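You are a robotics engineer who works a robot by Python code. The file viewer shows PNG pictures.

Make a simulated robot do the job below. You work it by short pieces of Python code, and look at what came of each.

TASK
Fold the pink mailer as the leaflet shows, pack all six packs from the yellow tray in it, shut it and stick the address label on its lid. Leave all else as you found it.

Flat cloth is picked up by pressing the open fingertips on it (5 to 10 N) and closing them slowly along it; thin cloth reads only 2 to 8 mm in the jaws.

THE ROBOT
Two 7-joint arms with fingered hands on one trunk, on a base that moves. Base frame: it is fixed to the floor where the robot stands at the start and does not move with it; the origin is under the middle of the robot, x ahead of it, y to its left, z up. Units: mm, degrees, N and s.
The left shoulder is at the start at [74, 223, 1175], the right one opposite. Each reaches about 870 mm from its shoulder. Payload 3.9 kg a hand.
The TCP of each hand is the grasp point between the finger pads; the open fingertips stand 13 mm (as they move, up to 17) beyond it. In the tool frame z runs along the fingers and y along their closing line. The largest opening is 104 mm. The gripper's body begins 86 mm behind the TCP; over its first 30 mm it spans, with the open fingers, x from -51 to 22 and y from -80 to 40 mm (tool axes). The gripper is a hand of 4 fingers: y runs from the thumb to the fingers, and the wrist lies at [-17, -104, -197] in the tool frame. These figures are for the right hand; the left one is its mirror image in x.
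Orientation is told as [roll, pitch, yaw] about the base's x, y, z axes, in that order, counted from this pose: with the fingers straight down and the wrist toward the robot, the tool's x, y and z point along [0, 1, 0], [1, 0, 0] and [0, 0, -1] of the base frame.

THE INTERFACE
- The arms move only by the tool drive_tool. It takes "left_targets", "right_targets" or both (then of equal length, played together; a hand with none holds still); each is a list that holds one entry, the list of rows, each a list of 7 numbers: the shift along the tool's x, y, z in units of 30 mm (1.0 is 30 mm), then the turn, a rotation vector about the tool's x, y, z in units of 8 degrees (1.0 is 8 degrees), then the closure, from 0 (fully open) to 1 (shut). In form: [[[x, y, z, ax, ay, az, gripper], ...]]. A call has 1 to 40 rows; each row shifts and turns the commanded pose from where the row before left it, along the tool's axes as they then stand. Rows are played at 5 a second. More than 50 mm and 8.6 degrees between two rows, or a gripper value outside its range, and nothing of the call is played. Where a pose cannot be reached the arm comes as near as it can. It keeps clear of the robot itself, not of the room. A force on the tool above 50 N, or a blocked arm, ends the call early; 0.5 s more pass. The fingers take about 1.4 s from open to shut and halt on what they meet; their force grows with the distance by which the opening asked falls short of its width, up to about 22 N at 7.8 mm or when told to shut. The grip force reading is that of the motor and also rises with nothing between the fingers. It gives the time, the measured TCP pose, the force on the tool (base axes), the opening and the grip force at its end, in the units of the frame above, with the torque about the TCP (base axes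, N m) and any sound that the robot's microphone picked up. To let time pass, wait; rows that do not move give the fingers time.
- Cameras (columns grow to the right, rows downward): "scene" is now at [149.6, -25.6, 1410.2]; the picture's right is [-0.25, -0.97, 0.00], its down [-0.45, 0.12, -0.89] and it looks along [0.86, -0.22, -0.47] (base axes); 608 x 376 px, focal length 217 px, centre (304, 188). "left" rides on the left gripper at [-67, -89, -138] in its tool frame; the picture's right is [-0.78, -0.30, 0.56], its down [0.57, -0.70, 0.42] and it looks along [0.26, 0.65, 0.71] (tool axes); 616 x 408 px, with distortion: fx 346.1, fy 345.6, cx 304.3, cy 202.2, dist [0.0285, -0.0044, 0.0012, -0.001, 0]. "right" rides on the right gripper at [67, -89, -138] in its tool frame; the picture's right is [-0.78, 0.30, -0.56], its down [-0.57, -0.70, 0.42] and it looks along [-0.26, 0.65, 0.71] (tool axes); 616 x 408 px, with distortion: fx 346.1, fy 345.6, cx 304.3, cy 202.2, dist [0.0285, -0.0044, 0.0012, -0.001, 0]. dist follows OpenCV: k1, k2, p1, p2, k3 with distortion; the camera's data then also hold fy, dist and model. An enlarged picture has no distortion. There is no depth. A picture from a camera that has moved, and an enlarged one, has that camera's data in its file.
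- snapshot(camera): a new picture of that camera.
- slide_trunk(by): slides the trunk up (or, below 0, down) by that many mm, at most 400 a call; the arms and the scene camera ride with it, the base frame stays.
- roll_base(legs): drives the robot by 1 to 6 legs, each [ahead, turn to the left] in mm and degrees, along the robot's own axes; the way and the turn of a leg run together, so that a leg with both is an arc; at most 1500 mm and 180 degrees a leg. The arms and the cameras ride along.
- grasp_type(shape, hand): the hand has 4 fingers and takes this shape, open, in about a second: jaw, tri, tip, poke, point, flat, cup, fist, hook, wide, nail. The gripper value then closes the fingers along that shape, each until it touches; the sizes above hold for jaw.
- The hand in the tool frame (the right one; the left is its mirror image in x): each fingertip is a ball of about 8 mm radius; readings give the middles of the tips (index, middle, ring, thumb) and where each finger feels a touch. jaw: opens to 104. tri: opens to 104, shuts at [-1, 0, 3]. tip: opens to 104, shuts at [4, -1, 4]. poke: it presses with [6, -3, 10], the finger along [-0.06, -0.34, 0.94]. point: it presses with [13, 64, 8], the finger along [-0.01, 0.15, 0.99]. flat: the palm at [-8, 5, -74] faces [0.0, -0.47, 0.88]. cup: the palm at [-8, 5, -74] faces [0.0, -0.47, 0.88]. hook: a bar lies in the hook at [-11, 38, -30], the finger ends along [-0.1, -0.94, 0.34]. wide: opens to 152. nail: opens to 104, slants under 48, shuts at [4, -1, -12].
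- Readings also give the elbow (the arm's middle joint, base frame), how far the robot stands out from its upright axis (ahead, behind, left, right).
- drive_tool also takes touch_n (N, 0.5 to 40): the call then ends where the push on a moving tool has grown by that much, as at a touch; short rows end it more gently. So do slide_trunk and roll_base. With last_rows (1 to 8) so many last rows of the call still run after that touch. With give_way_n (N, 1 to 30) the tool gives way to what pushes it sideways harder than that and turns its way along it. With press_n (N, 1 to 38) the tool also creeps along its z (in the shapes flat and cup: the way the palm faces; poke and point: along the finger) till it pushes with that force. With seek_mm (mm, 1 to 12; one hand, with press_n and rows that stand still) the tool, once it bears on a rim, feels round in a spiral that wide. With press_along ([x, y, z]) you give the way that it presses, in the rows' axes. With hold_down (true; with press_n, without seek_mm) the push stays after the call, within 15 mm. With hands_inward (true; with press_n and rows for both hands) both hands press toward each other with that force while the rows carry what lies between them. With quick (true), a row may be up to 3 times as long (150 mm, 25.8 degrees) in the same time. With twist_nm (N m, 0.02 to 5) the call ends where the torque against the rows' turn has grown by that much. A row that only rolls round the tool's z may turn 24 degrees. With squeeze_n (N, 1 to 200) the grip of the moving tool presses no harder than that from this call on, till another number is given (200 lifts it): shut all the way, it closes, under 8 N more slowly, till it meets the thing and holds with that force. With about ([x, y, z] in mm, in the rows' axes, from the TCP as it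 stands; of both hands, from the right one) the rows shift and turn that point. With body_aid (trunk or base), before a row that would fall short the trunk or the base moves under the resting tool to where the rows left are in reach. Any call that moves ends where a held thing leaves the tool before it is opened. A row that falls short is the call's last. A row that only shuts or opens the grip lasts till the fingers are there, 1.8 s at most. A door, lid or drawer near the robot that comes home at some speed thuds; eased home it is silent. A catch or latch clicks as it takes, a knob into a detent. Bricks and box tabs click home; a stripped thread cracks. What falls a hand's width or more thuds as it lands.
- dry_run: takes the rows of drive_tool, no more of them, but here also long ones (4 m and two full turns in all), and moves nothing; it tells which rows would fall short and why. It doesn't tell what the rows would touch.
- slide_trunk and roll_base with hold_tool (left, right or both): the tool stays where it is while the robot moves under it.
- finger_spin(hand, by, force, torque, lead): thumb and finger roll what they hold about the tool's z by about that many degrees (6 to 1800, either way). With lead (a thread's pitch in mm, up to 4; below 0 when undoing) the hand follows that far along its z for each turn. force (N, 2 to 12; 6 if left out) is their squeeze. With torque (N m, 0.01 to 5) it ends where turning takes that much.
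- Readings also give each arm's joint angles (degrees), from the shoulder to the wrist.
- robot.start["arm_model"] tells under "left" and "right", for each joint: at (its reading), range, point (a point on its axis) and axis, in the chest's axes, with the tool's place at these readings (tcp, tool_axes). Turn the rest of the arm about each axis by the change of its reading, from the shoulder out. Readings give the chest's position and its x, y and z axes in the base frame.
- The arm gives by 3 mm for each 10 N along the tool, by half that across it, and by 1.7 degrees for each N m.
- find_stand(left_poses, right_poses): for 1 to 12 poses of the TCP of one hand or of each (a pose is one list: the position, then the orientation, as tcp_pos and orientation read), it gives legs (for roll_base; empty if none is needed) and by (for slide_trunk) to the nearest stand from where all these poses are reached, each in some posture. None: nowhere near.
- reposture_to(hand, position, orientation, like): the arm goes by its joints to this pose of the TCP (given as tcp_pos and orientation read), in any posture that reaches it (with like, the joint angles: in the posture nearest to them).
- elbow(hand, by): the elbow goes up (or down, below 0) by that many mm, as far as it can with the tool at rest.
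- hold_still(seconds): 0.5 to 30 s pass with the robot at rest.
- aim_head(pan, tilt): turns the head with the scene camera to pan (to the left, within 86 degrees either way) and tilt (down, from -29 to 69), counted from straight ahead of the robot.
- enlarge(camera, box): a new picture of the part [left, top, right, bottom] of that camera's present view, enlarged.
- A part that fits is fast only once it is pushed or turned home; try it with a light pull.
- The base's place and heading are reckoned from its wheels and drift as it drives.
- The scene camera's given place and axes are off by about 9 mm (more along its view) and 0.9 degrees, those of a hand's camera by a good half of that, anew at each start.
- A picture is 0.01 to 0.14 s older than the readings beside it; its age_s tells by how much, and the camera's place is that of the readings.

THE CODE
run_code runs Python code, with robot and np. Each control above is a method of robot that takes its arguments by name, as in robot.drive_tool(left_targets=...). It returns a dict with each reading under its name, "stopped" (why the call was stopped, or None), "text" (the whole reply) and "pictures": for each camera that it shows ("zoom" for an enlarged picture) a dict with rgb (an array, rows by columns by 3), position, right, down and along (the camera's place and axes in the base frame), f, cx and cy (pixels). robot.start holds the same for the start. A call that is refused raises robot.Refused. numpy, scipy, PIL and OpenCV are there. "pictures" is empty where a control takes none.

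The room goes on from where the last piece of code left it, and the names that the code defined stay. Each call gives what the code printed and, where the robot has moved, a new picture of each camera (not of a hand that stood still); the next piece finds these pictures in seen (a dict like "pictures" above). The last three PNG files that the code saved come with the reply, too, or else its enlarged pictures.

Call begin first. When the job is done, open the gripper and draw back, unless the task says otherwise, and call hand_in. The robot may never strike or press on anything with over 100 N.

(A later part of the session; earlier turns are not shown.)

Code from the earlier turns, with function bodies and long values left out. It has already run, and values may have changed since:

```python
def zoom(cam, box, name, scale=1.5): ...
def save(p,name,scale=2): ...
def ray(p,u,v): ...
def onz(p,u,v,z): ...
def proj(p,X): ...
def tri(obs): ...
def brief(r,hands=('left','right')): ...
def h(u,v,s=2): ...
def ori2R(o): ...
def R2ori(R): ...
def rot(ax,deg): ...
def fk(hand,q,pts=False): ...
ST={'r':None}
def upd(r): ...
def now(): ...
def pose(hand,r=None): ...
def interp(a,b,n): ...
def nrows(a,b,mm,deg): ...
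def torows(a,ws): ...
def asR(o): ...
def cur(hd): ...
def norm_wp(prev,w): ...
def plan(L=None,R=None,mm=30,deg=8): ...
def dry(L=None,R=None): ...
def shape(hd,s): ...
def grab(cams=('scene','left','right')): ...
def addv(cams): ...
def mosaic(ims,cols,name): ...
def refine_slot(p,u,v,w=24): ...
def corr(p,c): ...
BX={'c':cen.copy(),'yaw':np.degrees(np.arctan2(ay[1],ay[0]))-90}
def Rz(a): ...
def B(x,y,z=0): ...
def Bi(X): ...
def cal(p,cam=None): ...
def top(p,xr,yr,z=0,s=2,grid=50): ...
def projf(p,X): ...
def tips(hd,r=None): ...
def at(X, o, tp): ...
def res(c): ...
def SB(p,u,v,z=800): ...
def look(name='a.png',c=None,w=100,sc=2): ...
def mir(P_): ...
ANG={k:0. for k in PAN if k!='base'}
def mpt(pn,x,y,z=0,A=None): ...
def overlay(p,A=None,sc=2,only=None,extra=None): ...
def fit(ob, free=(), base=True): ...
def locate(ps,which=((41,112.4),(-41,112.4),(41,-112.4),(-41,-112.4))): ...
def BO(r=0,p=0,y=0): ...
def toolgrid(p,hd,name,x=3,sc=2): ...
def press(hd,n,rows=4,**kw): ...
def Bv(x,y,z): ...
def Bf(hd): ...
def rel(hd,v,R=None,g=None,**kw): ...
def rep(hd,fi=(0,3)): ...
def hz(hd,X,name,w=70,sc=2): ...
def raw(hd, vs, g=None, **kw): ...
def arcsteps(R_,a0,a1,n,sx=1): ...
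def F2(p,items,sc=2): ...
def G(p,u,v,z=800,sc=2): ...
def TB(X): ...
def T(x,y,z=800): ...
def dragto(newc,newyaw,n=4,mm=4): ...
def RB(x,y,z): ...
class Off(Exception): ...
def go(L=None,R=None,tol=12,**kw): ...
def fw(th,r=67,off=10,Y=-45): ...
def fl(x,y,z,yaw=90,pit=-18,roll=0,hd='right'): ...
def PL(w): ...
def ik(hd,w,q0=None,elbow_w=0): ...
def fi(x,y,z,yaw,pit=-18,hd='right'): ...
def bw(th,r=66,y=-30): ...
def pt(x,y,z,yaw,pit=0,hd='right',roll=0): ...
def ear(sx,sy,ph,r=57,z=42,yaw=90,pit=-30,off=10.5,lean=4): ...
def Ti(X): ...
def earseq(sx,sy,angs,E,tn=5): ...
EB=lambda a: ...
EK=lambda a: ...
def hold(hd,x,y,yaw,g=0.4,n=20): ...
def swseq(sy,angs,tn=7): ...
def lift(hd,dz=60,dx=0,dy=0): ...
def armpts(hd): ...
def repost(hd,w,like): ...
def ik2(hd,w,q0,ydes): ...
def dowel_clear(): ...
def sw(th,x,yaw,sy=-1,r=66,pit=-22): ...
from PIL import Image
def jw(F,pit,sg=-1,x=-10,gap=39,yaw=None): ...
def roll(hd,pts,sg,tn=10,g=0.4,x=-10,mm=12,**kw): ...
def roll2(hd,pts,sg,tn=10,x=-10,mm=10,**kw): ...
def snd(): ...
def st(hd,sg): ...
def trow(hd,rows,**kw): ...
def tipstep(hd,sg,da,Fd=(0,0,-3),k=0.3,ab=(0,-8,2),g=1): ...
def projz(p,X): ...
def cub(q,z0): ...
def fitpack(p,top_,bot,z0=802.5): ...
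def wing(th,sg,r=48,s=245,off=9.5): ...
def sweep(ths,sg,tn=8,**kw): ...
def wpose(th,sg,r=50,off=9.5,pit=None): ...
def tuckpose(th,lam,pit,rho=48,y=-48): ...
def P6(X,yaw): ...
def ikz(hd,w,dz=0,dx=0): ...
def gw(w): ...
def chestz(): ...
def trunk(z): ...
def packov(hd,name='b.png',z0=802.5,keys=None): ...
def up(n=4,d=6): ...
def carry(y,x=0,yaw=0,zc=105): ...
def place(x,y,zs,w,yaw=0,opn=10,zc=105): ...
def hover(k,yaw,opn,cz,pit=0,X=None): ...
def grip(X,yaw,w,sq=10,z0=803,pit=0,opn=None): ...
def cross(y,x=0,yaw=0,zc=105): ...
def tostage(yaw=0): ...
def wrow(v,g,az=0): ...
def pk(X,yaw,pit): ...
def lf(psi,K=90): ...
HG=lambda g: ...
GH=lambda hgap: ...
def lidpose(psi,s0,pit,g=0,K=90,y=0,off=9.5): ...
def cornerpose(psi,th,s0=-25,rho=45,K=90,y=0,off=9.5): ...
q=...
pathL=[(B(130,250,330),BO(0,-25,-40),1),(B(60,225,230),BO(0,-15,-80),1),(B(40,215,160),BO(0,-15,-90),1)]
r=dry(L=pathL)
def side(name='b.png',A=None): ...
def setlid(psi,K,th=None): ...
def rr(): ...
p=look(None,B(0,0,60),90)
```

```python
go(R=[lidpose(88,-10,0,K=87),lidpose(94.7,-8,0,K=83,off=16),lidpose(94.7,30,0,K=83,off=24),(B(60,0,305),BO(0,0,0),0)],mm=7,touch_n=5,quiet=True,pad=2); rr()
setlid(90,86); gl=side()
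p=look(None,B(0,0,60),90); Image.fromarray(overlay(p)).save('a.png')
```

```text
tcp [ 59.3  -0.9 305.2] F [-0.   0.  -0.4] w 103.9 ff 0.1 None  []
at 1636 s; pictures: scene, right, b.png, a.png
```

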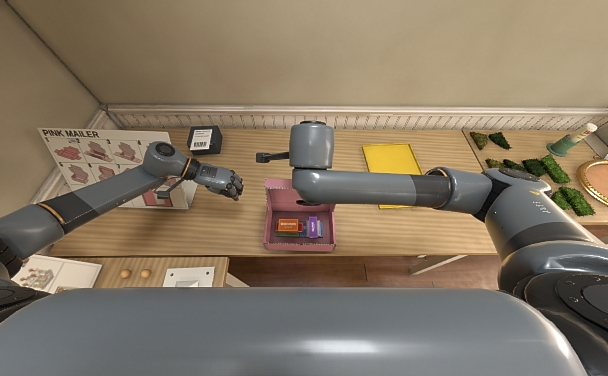

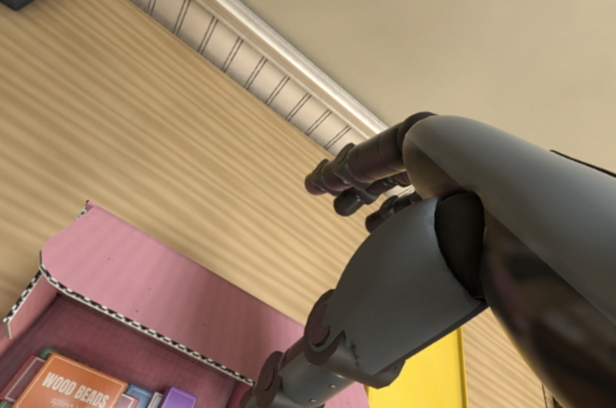

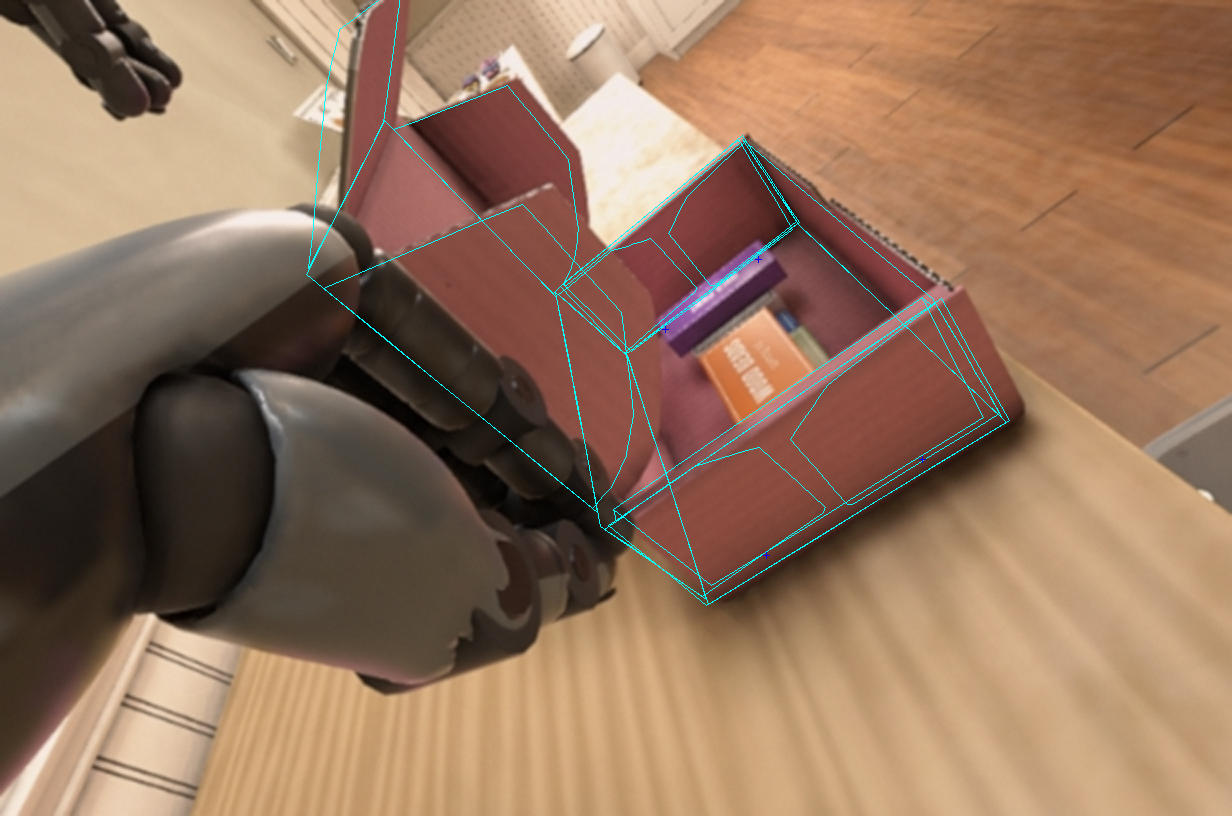

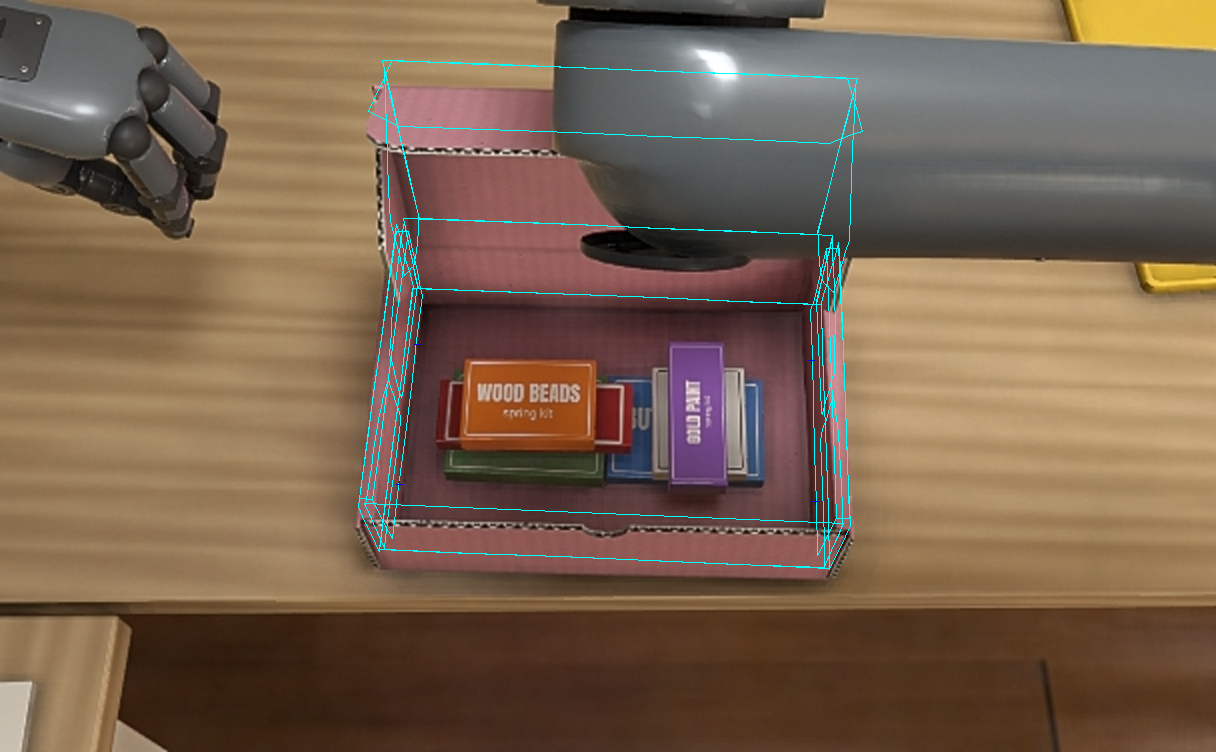

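```python
ob=F2(gl,[((1026,412),'base',(-76.5,118)),((957,286),'F',(-152,116)),((747,135),'F',(-152,-116)),((551,184),'wL',(272,174)),((517,78),'wR',(272,-174))])+F2(p,[((366,520),'F',(-152,116)),((844,533),'F',(-152,-116)),((380,568),'base',(-76.5,118)),((836,578),'base',(-76.5,-118)),((373,88),'lid',(302.5,107.5)),((389,150),'tuck',(373,88))])
fit(ob,free=['K','lid','tuck','wL','wR'])
print(BX,Ti(BX['c']),180-ANG['K']-ANG['lid'])
Image.fromarray(overlay(gl)).save('b.png'); Image.fromarray(overlay(p)).save('a.png')
```

```text
fit: shift [-6.7  1.9  1. ] {'K': 83.5, 'lid': 10.3, 'tuck': 50.1, 'wL': 108.2, 'wR': 69.4} res [-0.7 -2.3 -1.5 -1.6  0.5 -0.6  0.  -0.1  0.   0.1 -1.6  0.7  0.2 -0.2 -0.2 -0.9 -3.8 -0.7 -0.1  0.1  1.  -0. ]
{'c': array([958.1, 168. , 802. ]), 'yaw': np.float64(-7.601805862369289)} [87.2 31.9  2. ] 86.25695619018879
at 1636 s; pictures: b.png, a.png
```

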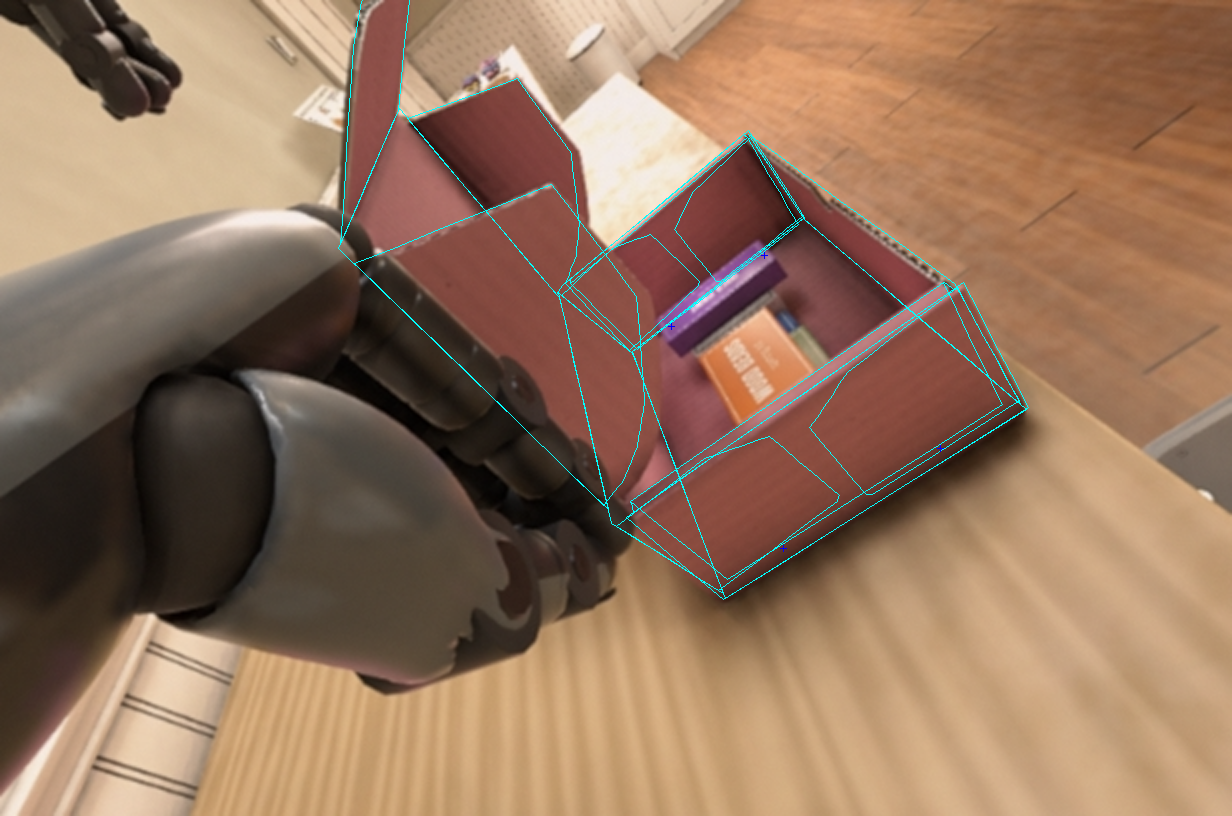

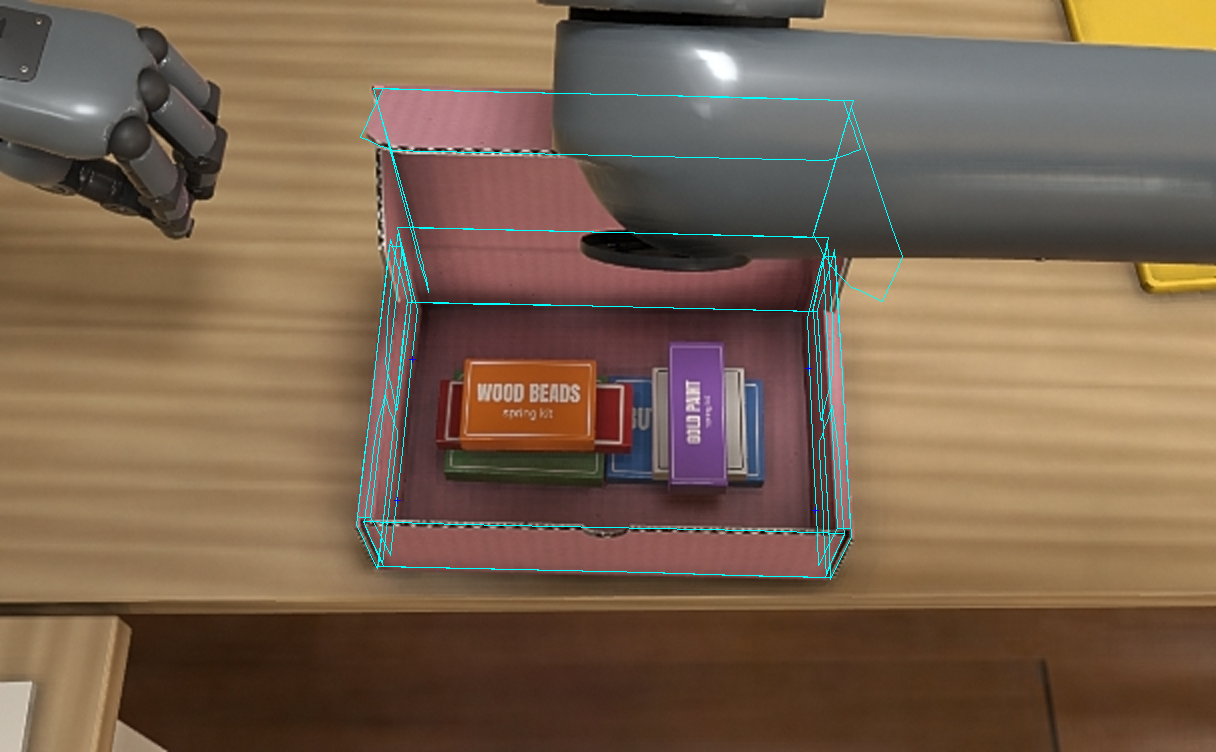

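```python
ANG['wL']=96.7; ANG['wR']=91.8
fit(ob,free=['K','lid','tuck']); print(BX,180-ANG['K']-ANG['lid'])
def thumbpose(psi,th,rho=45,pit=5,g=0.47,K=90,y=0,off=9.5):
    C,s,n=lf(psi,K); t=np.radians(th)
    Tm=C+(rho*np.cos(t)+off*np.sin(t))*s+(-rho*np.sin(t)+off*np.cos(t))*n; R=BO(0,pit,0)
    return (B(Tm[0],y,Tm[1])-R@np.array([0,-HG(g),3.]),R,g)
psi0=180-ANG['K']-ANG['lid']; th0=ANG['tuck']; K0=ANG['K']
w0=thumbpose(psi0,th0,42,0,K=K0,off=28); print(Bi(w0[0]))
go(R=[(B(66,0,305),BO(0,0,0),0.47),w0],mm=8,quiet=True,pad=4,touch_n=3); rr(); print(ST['r']['right_fingertips'])
go(R=[thumbpose(psi0,th0,42,0,K=K0,off=9.5),thumbpose(82,66,42,0,K=86),thumbpose(72,76,42,2,K=88)],mm=4,quiet=True,pad=4,touch_n=8); rr()
setlid(72,88,76); gl=side()
p=look(None,B(0,0,60),90); Image.fromarray(overlay(p)).save('a.png')
```

```text
fit: shift [0.1 0.1 0.1] {'K': 86.7, 'lid': 4.6, 'tuck': 54.6} res [-0.6 -2.4 -1.3 -1.8  0.2 -0.4  0.9 -0.2  1.2 -0.4 -1.5  0.8  0.2 -0.5 -0.2 -0.8 -3.7 -1.  -0.3 -2.3  1.1 -0.1]
{'c': array([958.2, 168.1, 802. ]), 'yaw': np.float64(-7.48142652690442)} 88.7565366609272
[ 94.4  -0.  275.6]
tcp [ 94.    0.1 274.6] F [ 0.2 -0.2 -0.3] w 55.7 ff 0.0 None  []
[[9.9, 35.1, 4.7], [-11.3, 35.2, 4.5], [-33.7, 36.6, 0.5], [0.4, -35.8, 2.6]]
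tcp [ 27.5   0.4 227.7] F [0.5 0.3 1.9] w 56.1 ff 0.1 [None, None, None, [3.6, -42.2, 13.2]]  []
at 1644 s; pictures: scene, right, b.png, a.png
```

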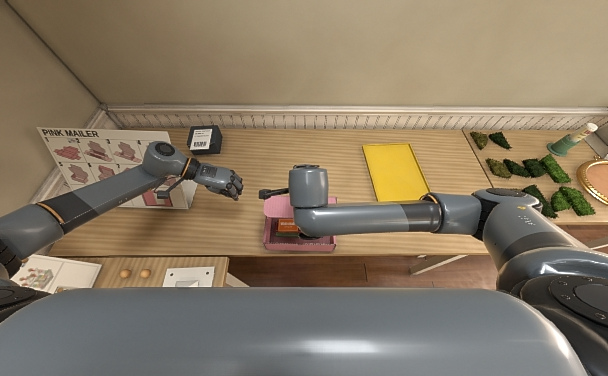

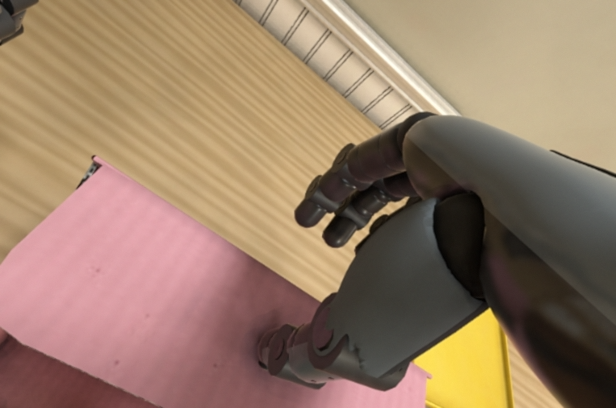

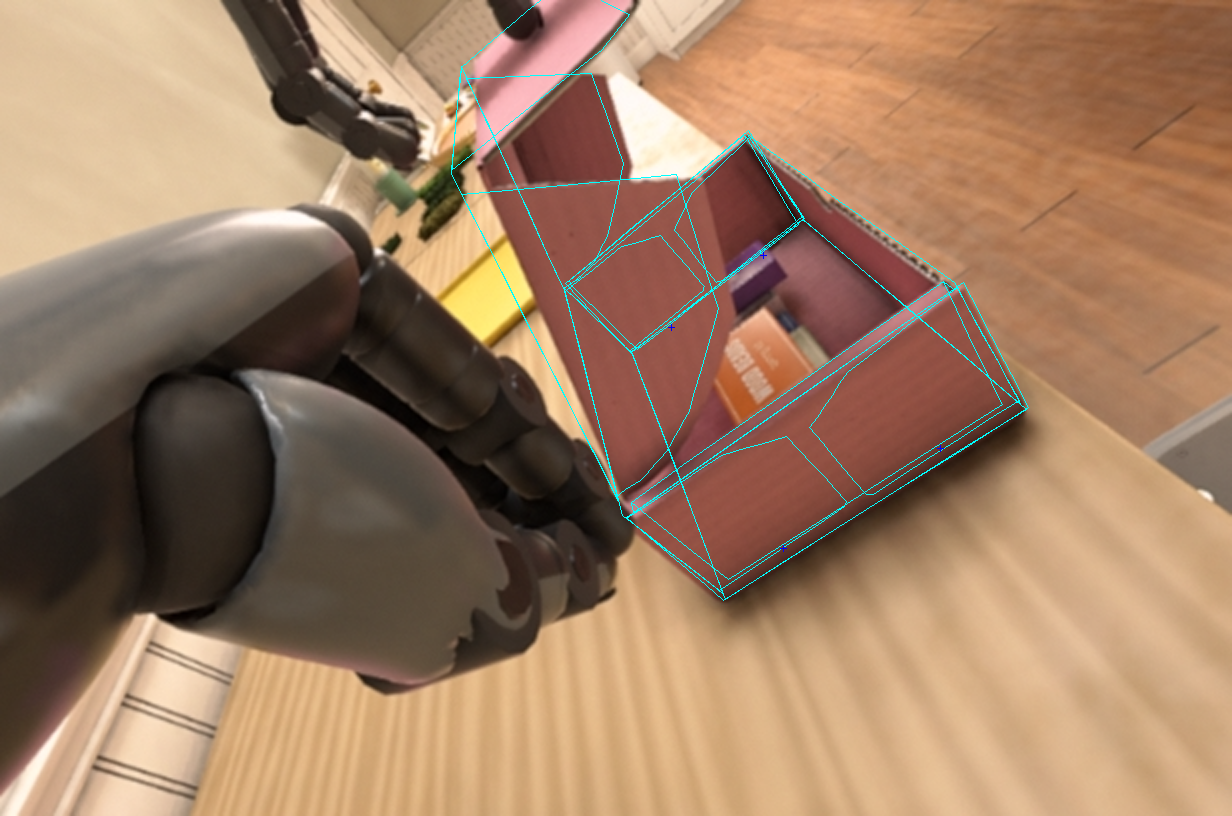

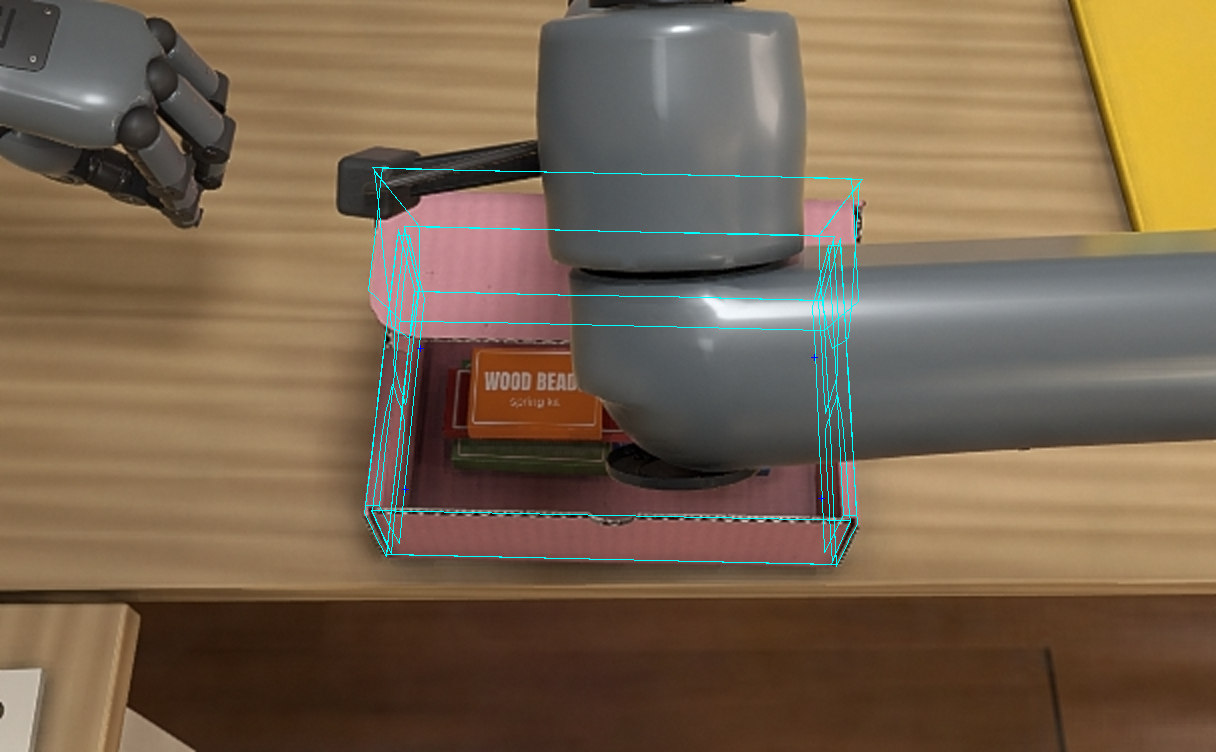

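```python
go(R=[thumbpose(62,78,44,2,K=89)],mm=4,quiet=True,pad=4,touch_n=4); rr()
if not ST['r']['stopped']:
    go(R=[thumbpose(50,78,45,0,K=90)],mm=4,quiet=True,pad=4,touch_n=4); rr()
setlid(48,90,76); gl=side()
p=look(None,B(0,0,60),90); Image.fromarray(overlay(p)).save('a.png')
```

```text
tcp [ -3.4  -1.  206.7] F [0.1 0.5 2. ] w 55.1 ff 0.1 [None, None, None, [4.1, -41.1, 11.3]]  []
tcp [-28.8  -0.2 181.4] F [ 0.3 -0.5  1.4] w 54.8 ff 0.0 [None, None, None, [-0.3, -33.9, 9.9]]  []
at 1650 s; pictures: scene, right, b.png, a.png
```

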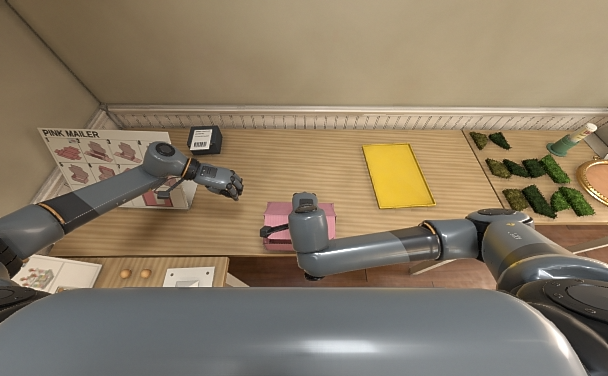

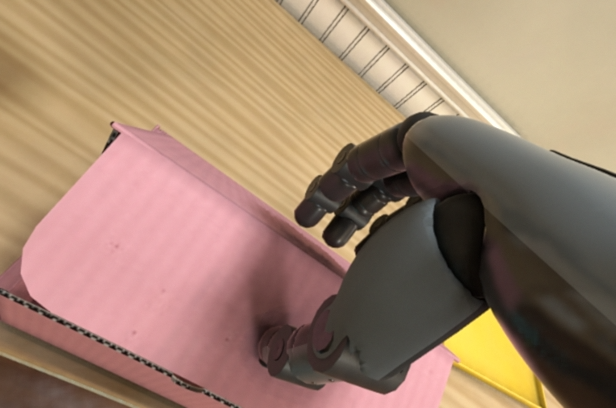

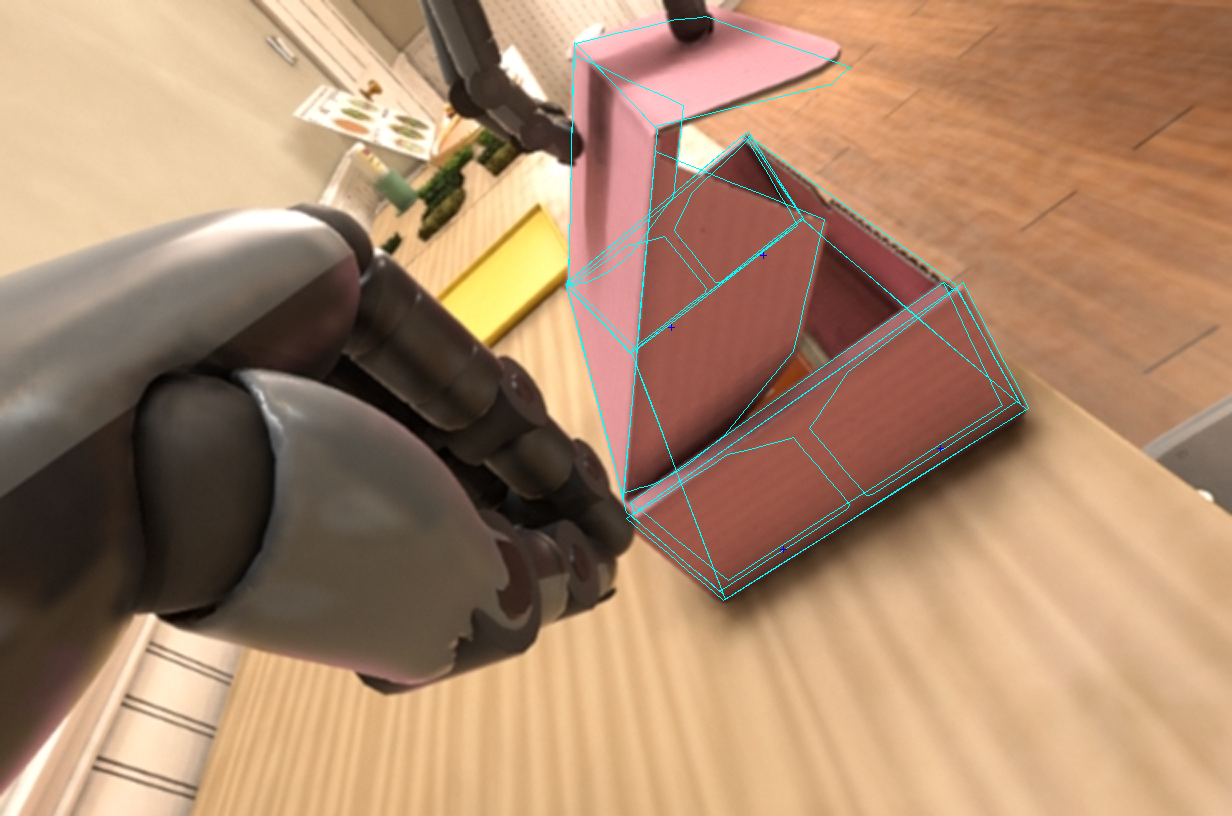

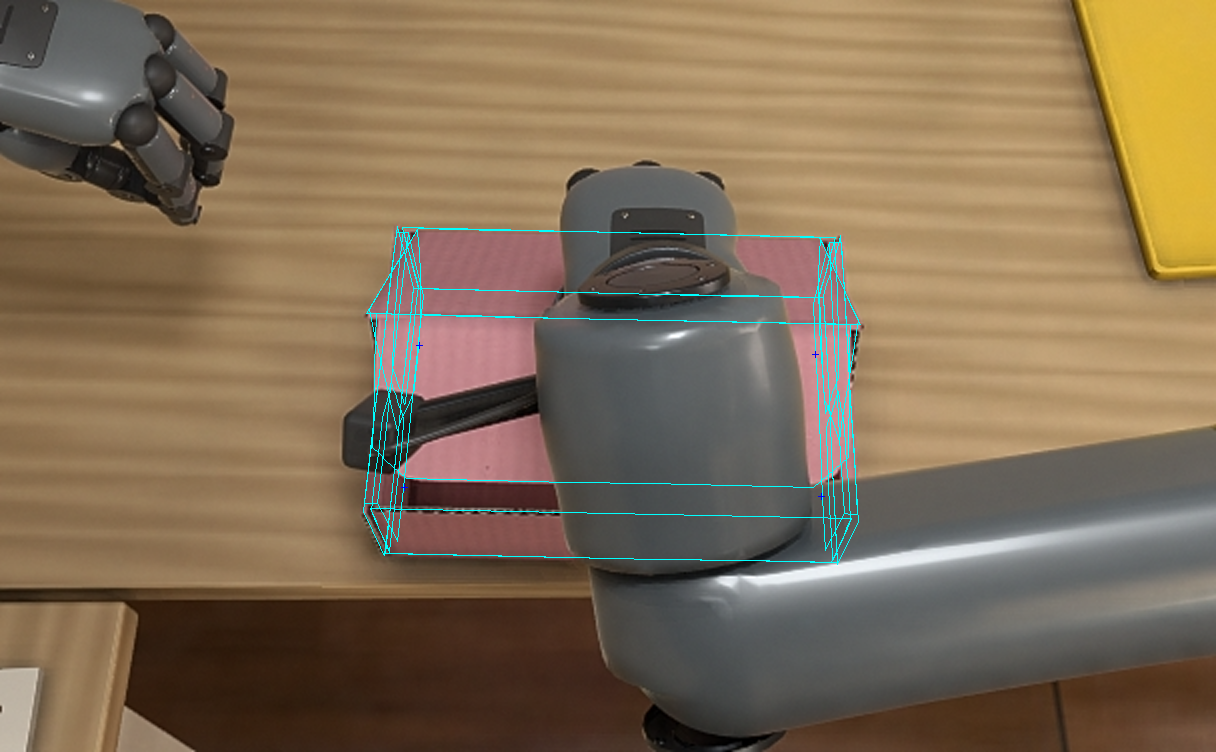

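```python
w,pit,tip,Tm=cornerpose(40,78); print(pit,tip,Tm,w[2])
go(R=[w],mm=3,deg=2,quiet=True,pad=4,touch_n=4); rr()
setlid(40,90,78); gl=side()
p=look(None,B(0,0,60),90); Image.fromarray(overlay(p)).save('a.png')
```

```text
-9.74006540618673 [-93.6 129.3] [-79.7 152.2] 0.5074334778738121
tcp [-46.8   1.1 163. ] F [-0.8 -0.6  1.8] w 51.5 ff 0.1 [None, None, None, [0.9, -30.9, 9.7]]  []
at 1653 s; pictures: scene, right, b.png, a.png
```

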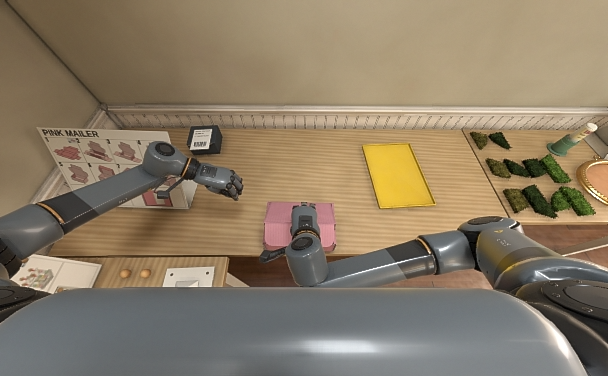

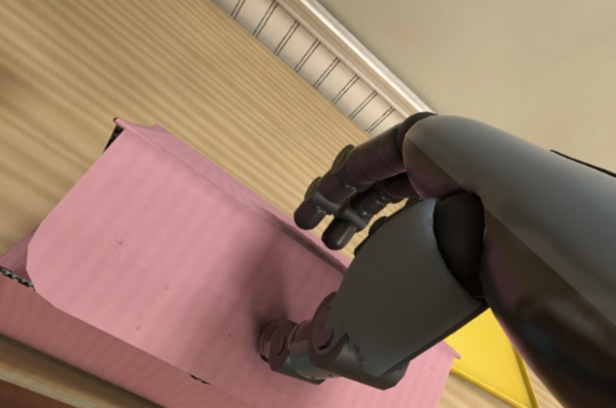

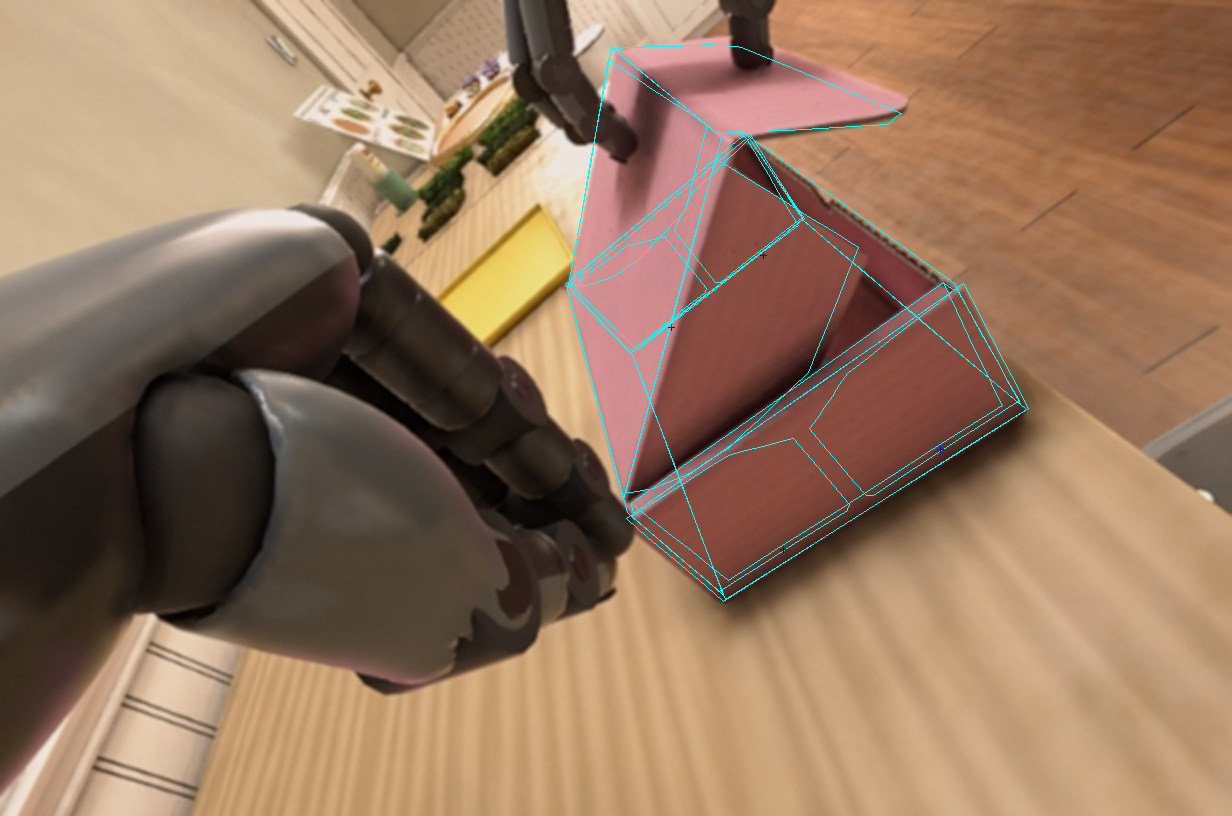

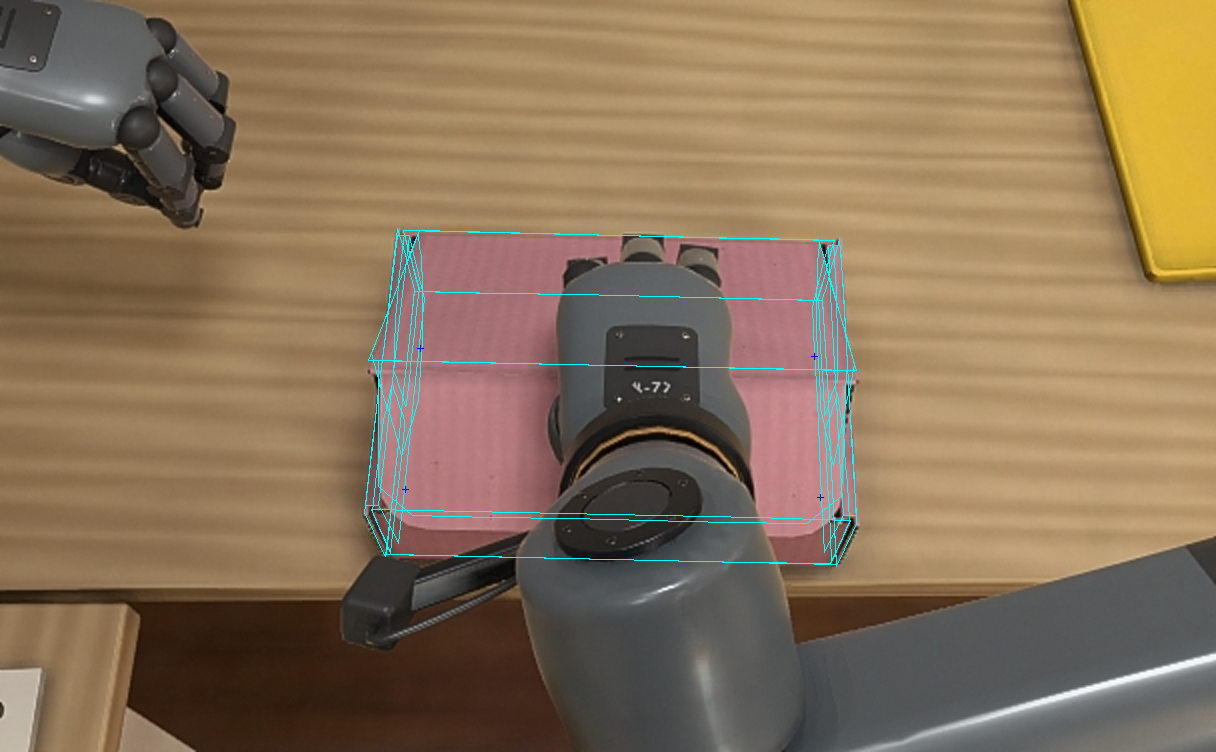

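```python
RB=rot(Bv(0,1,0),10)@BO(0,0,-83)
pathL=[(B(130,190,140),rot(Bv(0,1,0),10)@BO(0,-5,-85),0.3),(B(135,5,120),RB,0.3),(B(125,5,36),RB,0.3),(B(104,5,36),RB,0.3)]
r=dry(L=pathL)
if 'short' not in r['text']:
    go(L=pathL[:2],mm=20,deg=6,pad=1,quiet=True)
    go(L=pathL[2:],mm=6,touch_n=2.5,pad=2)
    print([np.round(Bi(t),1) for t in tips('left')],dowel_clear())
    rr()
    gl=side()
    p=look(None,B(0,0,60),90); Image.fromarray(overlay(p)).save('a.png')
```

```text
every row is in reach
left fingertips at the last pose, as now bent (base frame): [[1055.0, 157.0, 837.0], [1073.0, 157.0, 834.0], [1092.0, 156.0, 833.0], [1063.0, 163.0, 837.0]]
L [1062.2  159.5  840.4] [ -9.9   1.2 -90.5] F [0.  0.6 0.5] w 73.9 ff 0.1 elb [ 890.6  459.8 1197.8]
  > right_touch: [-, -, -, [0.1, -31.1, 10.3]]
[array([ 98.5, -40.2,  35.2]), array([119.5, -36.7,  31.3]), array([141.8, -34.8,  30.7]), array([98.4, 49.5, 37. ])] [445, 364, 470, 393]
tcp [-46.8   1.1 162.7] F [-1.1  0.1  1.4] w 51.4 ff 0.1 [None, None, None, [0.1, -31.1, 10.3]]  []
at 1662 s; pictures: scene, left, b.png, a.png
```

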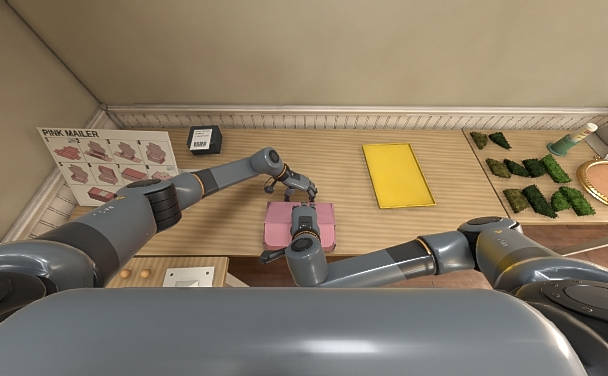

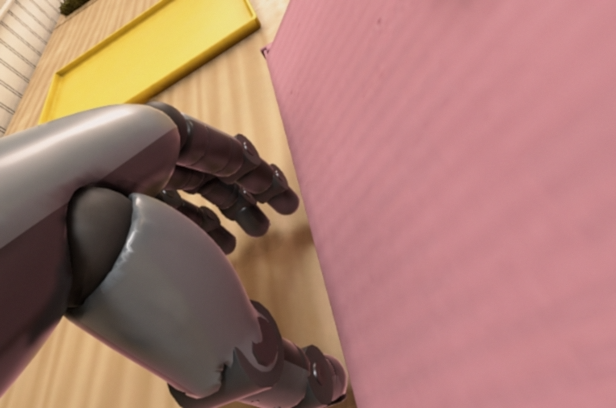

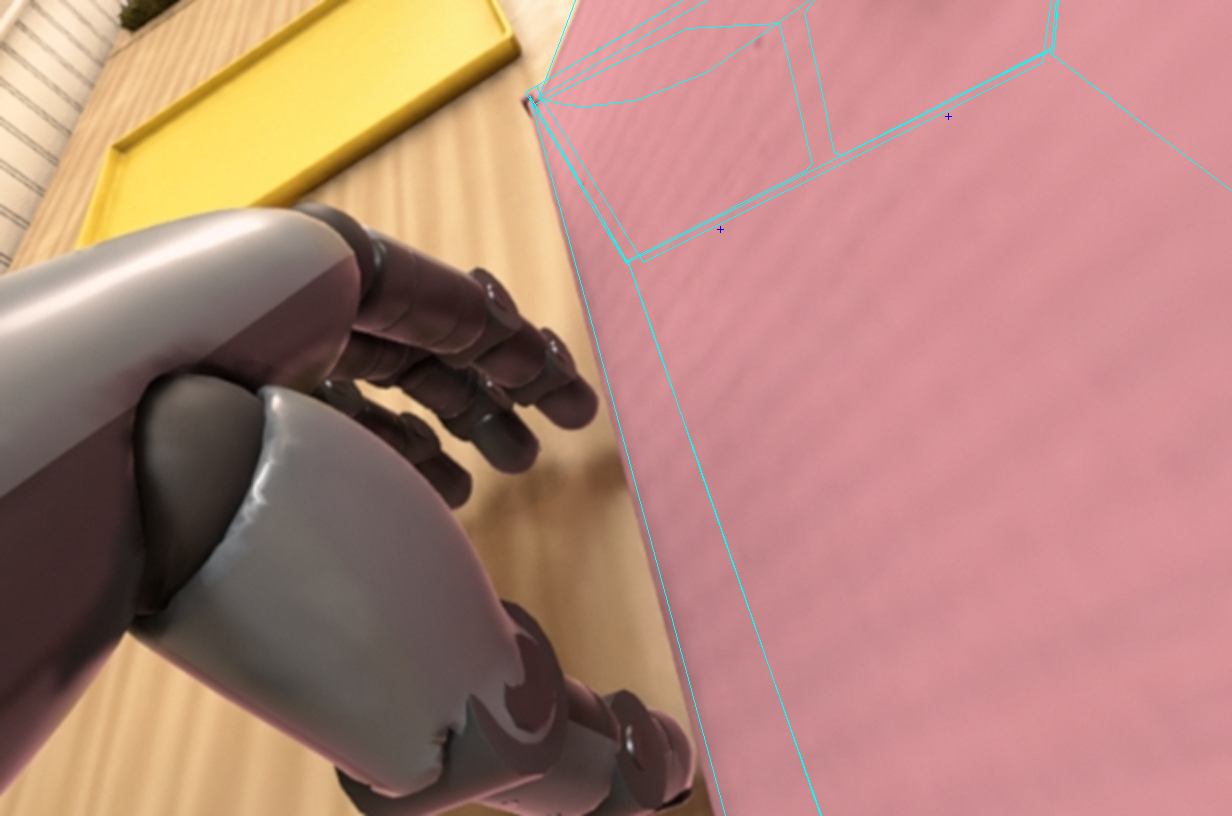

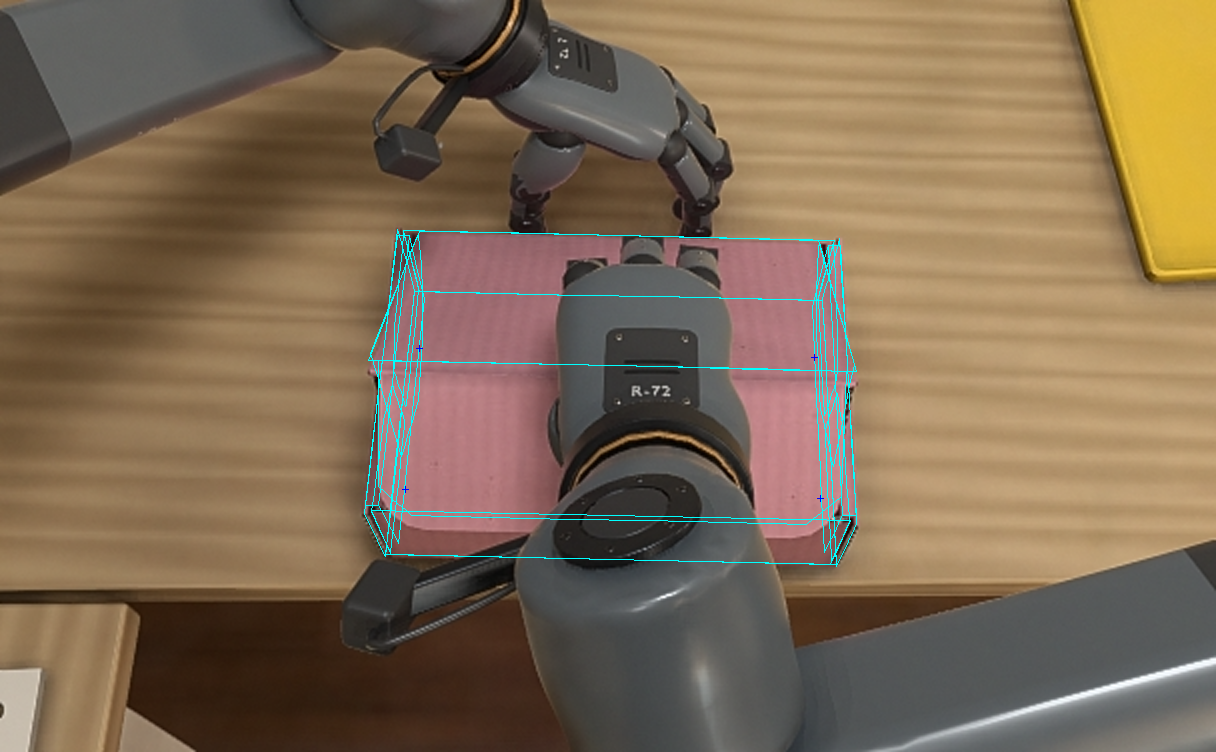

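```python
rel('left',(-8,0,0),mm=2,touch_n=2.5,pad=2,quiet=True); print([np.round(Bi(t),1) for t in tips('left')],ST['r'].get('left_touch'))
for a,K in (((35,88),87),((32,96),84)):
    w,pit,tip,Tm=cornerpose(*a,K=K); print(round(pit),tip,Tm,round(w[2],2))
    go(R=[w],mm=3,deg=2,quiet=True,pad=4,touch_n=8); rr(); print('  L',ST['r'].get('left_touch'),np.round(Bf('left'),1))
    if ST['r']['stopped']: break
setlid(32,84,96)
gr=cal(grab(('right',))['right']); Image.fromarray(overlay(gr)).save('b.png')
p=look(None,B(0,0,60),90); Image.fromarray(overlay(p)).save('a.png')
```

```text
[array([ 90.3, -39.9,  32.9]), array([111.3, -36.4,  29. ]), array([133.6, -34.5,  28.4]), array([90.2, 49.9, 34.7])] None
-21 [-84.5 106. ] [-77.1 131.7] 0.53
tcp [-48.2   0.1 145.8] F [-2.   0.5  1.8] w 50.0 ff 0.1 [None, None, None, [-0.2, -31.7, 9.7]]  []
  L [[-16.7, 42.8, 4.8], None, None, [-6.9, -45.3, 4.0]] [2.9 0.5 0.8]
-30 [-73.4  92.2] [-71.  118.8] 0.55
tcp [-44.5  -0.9 135.9] F [-3.3  0.1  2. ] w 47.4 ff 0.0 [None, None, None, [0.3, -29.5, 8.1]]  []
  L [[-17.3, 42.9, 5.8], None, None, [-7.3, -46.6, 4.7]] [4.3 0.7 1.3]
at 1668 s; pictures: scene, right, left, b.png, a.png
```

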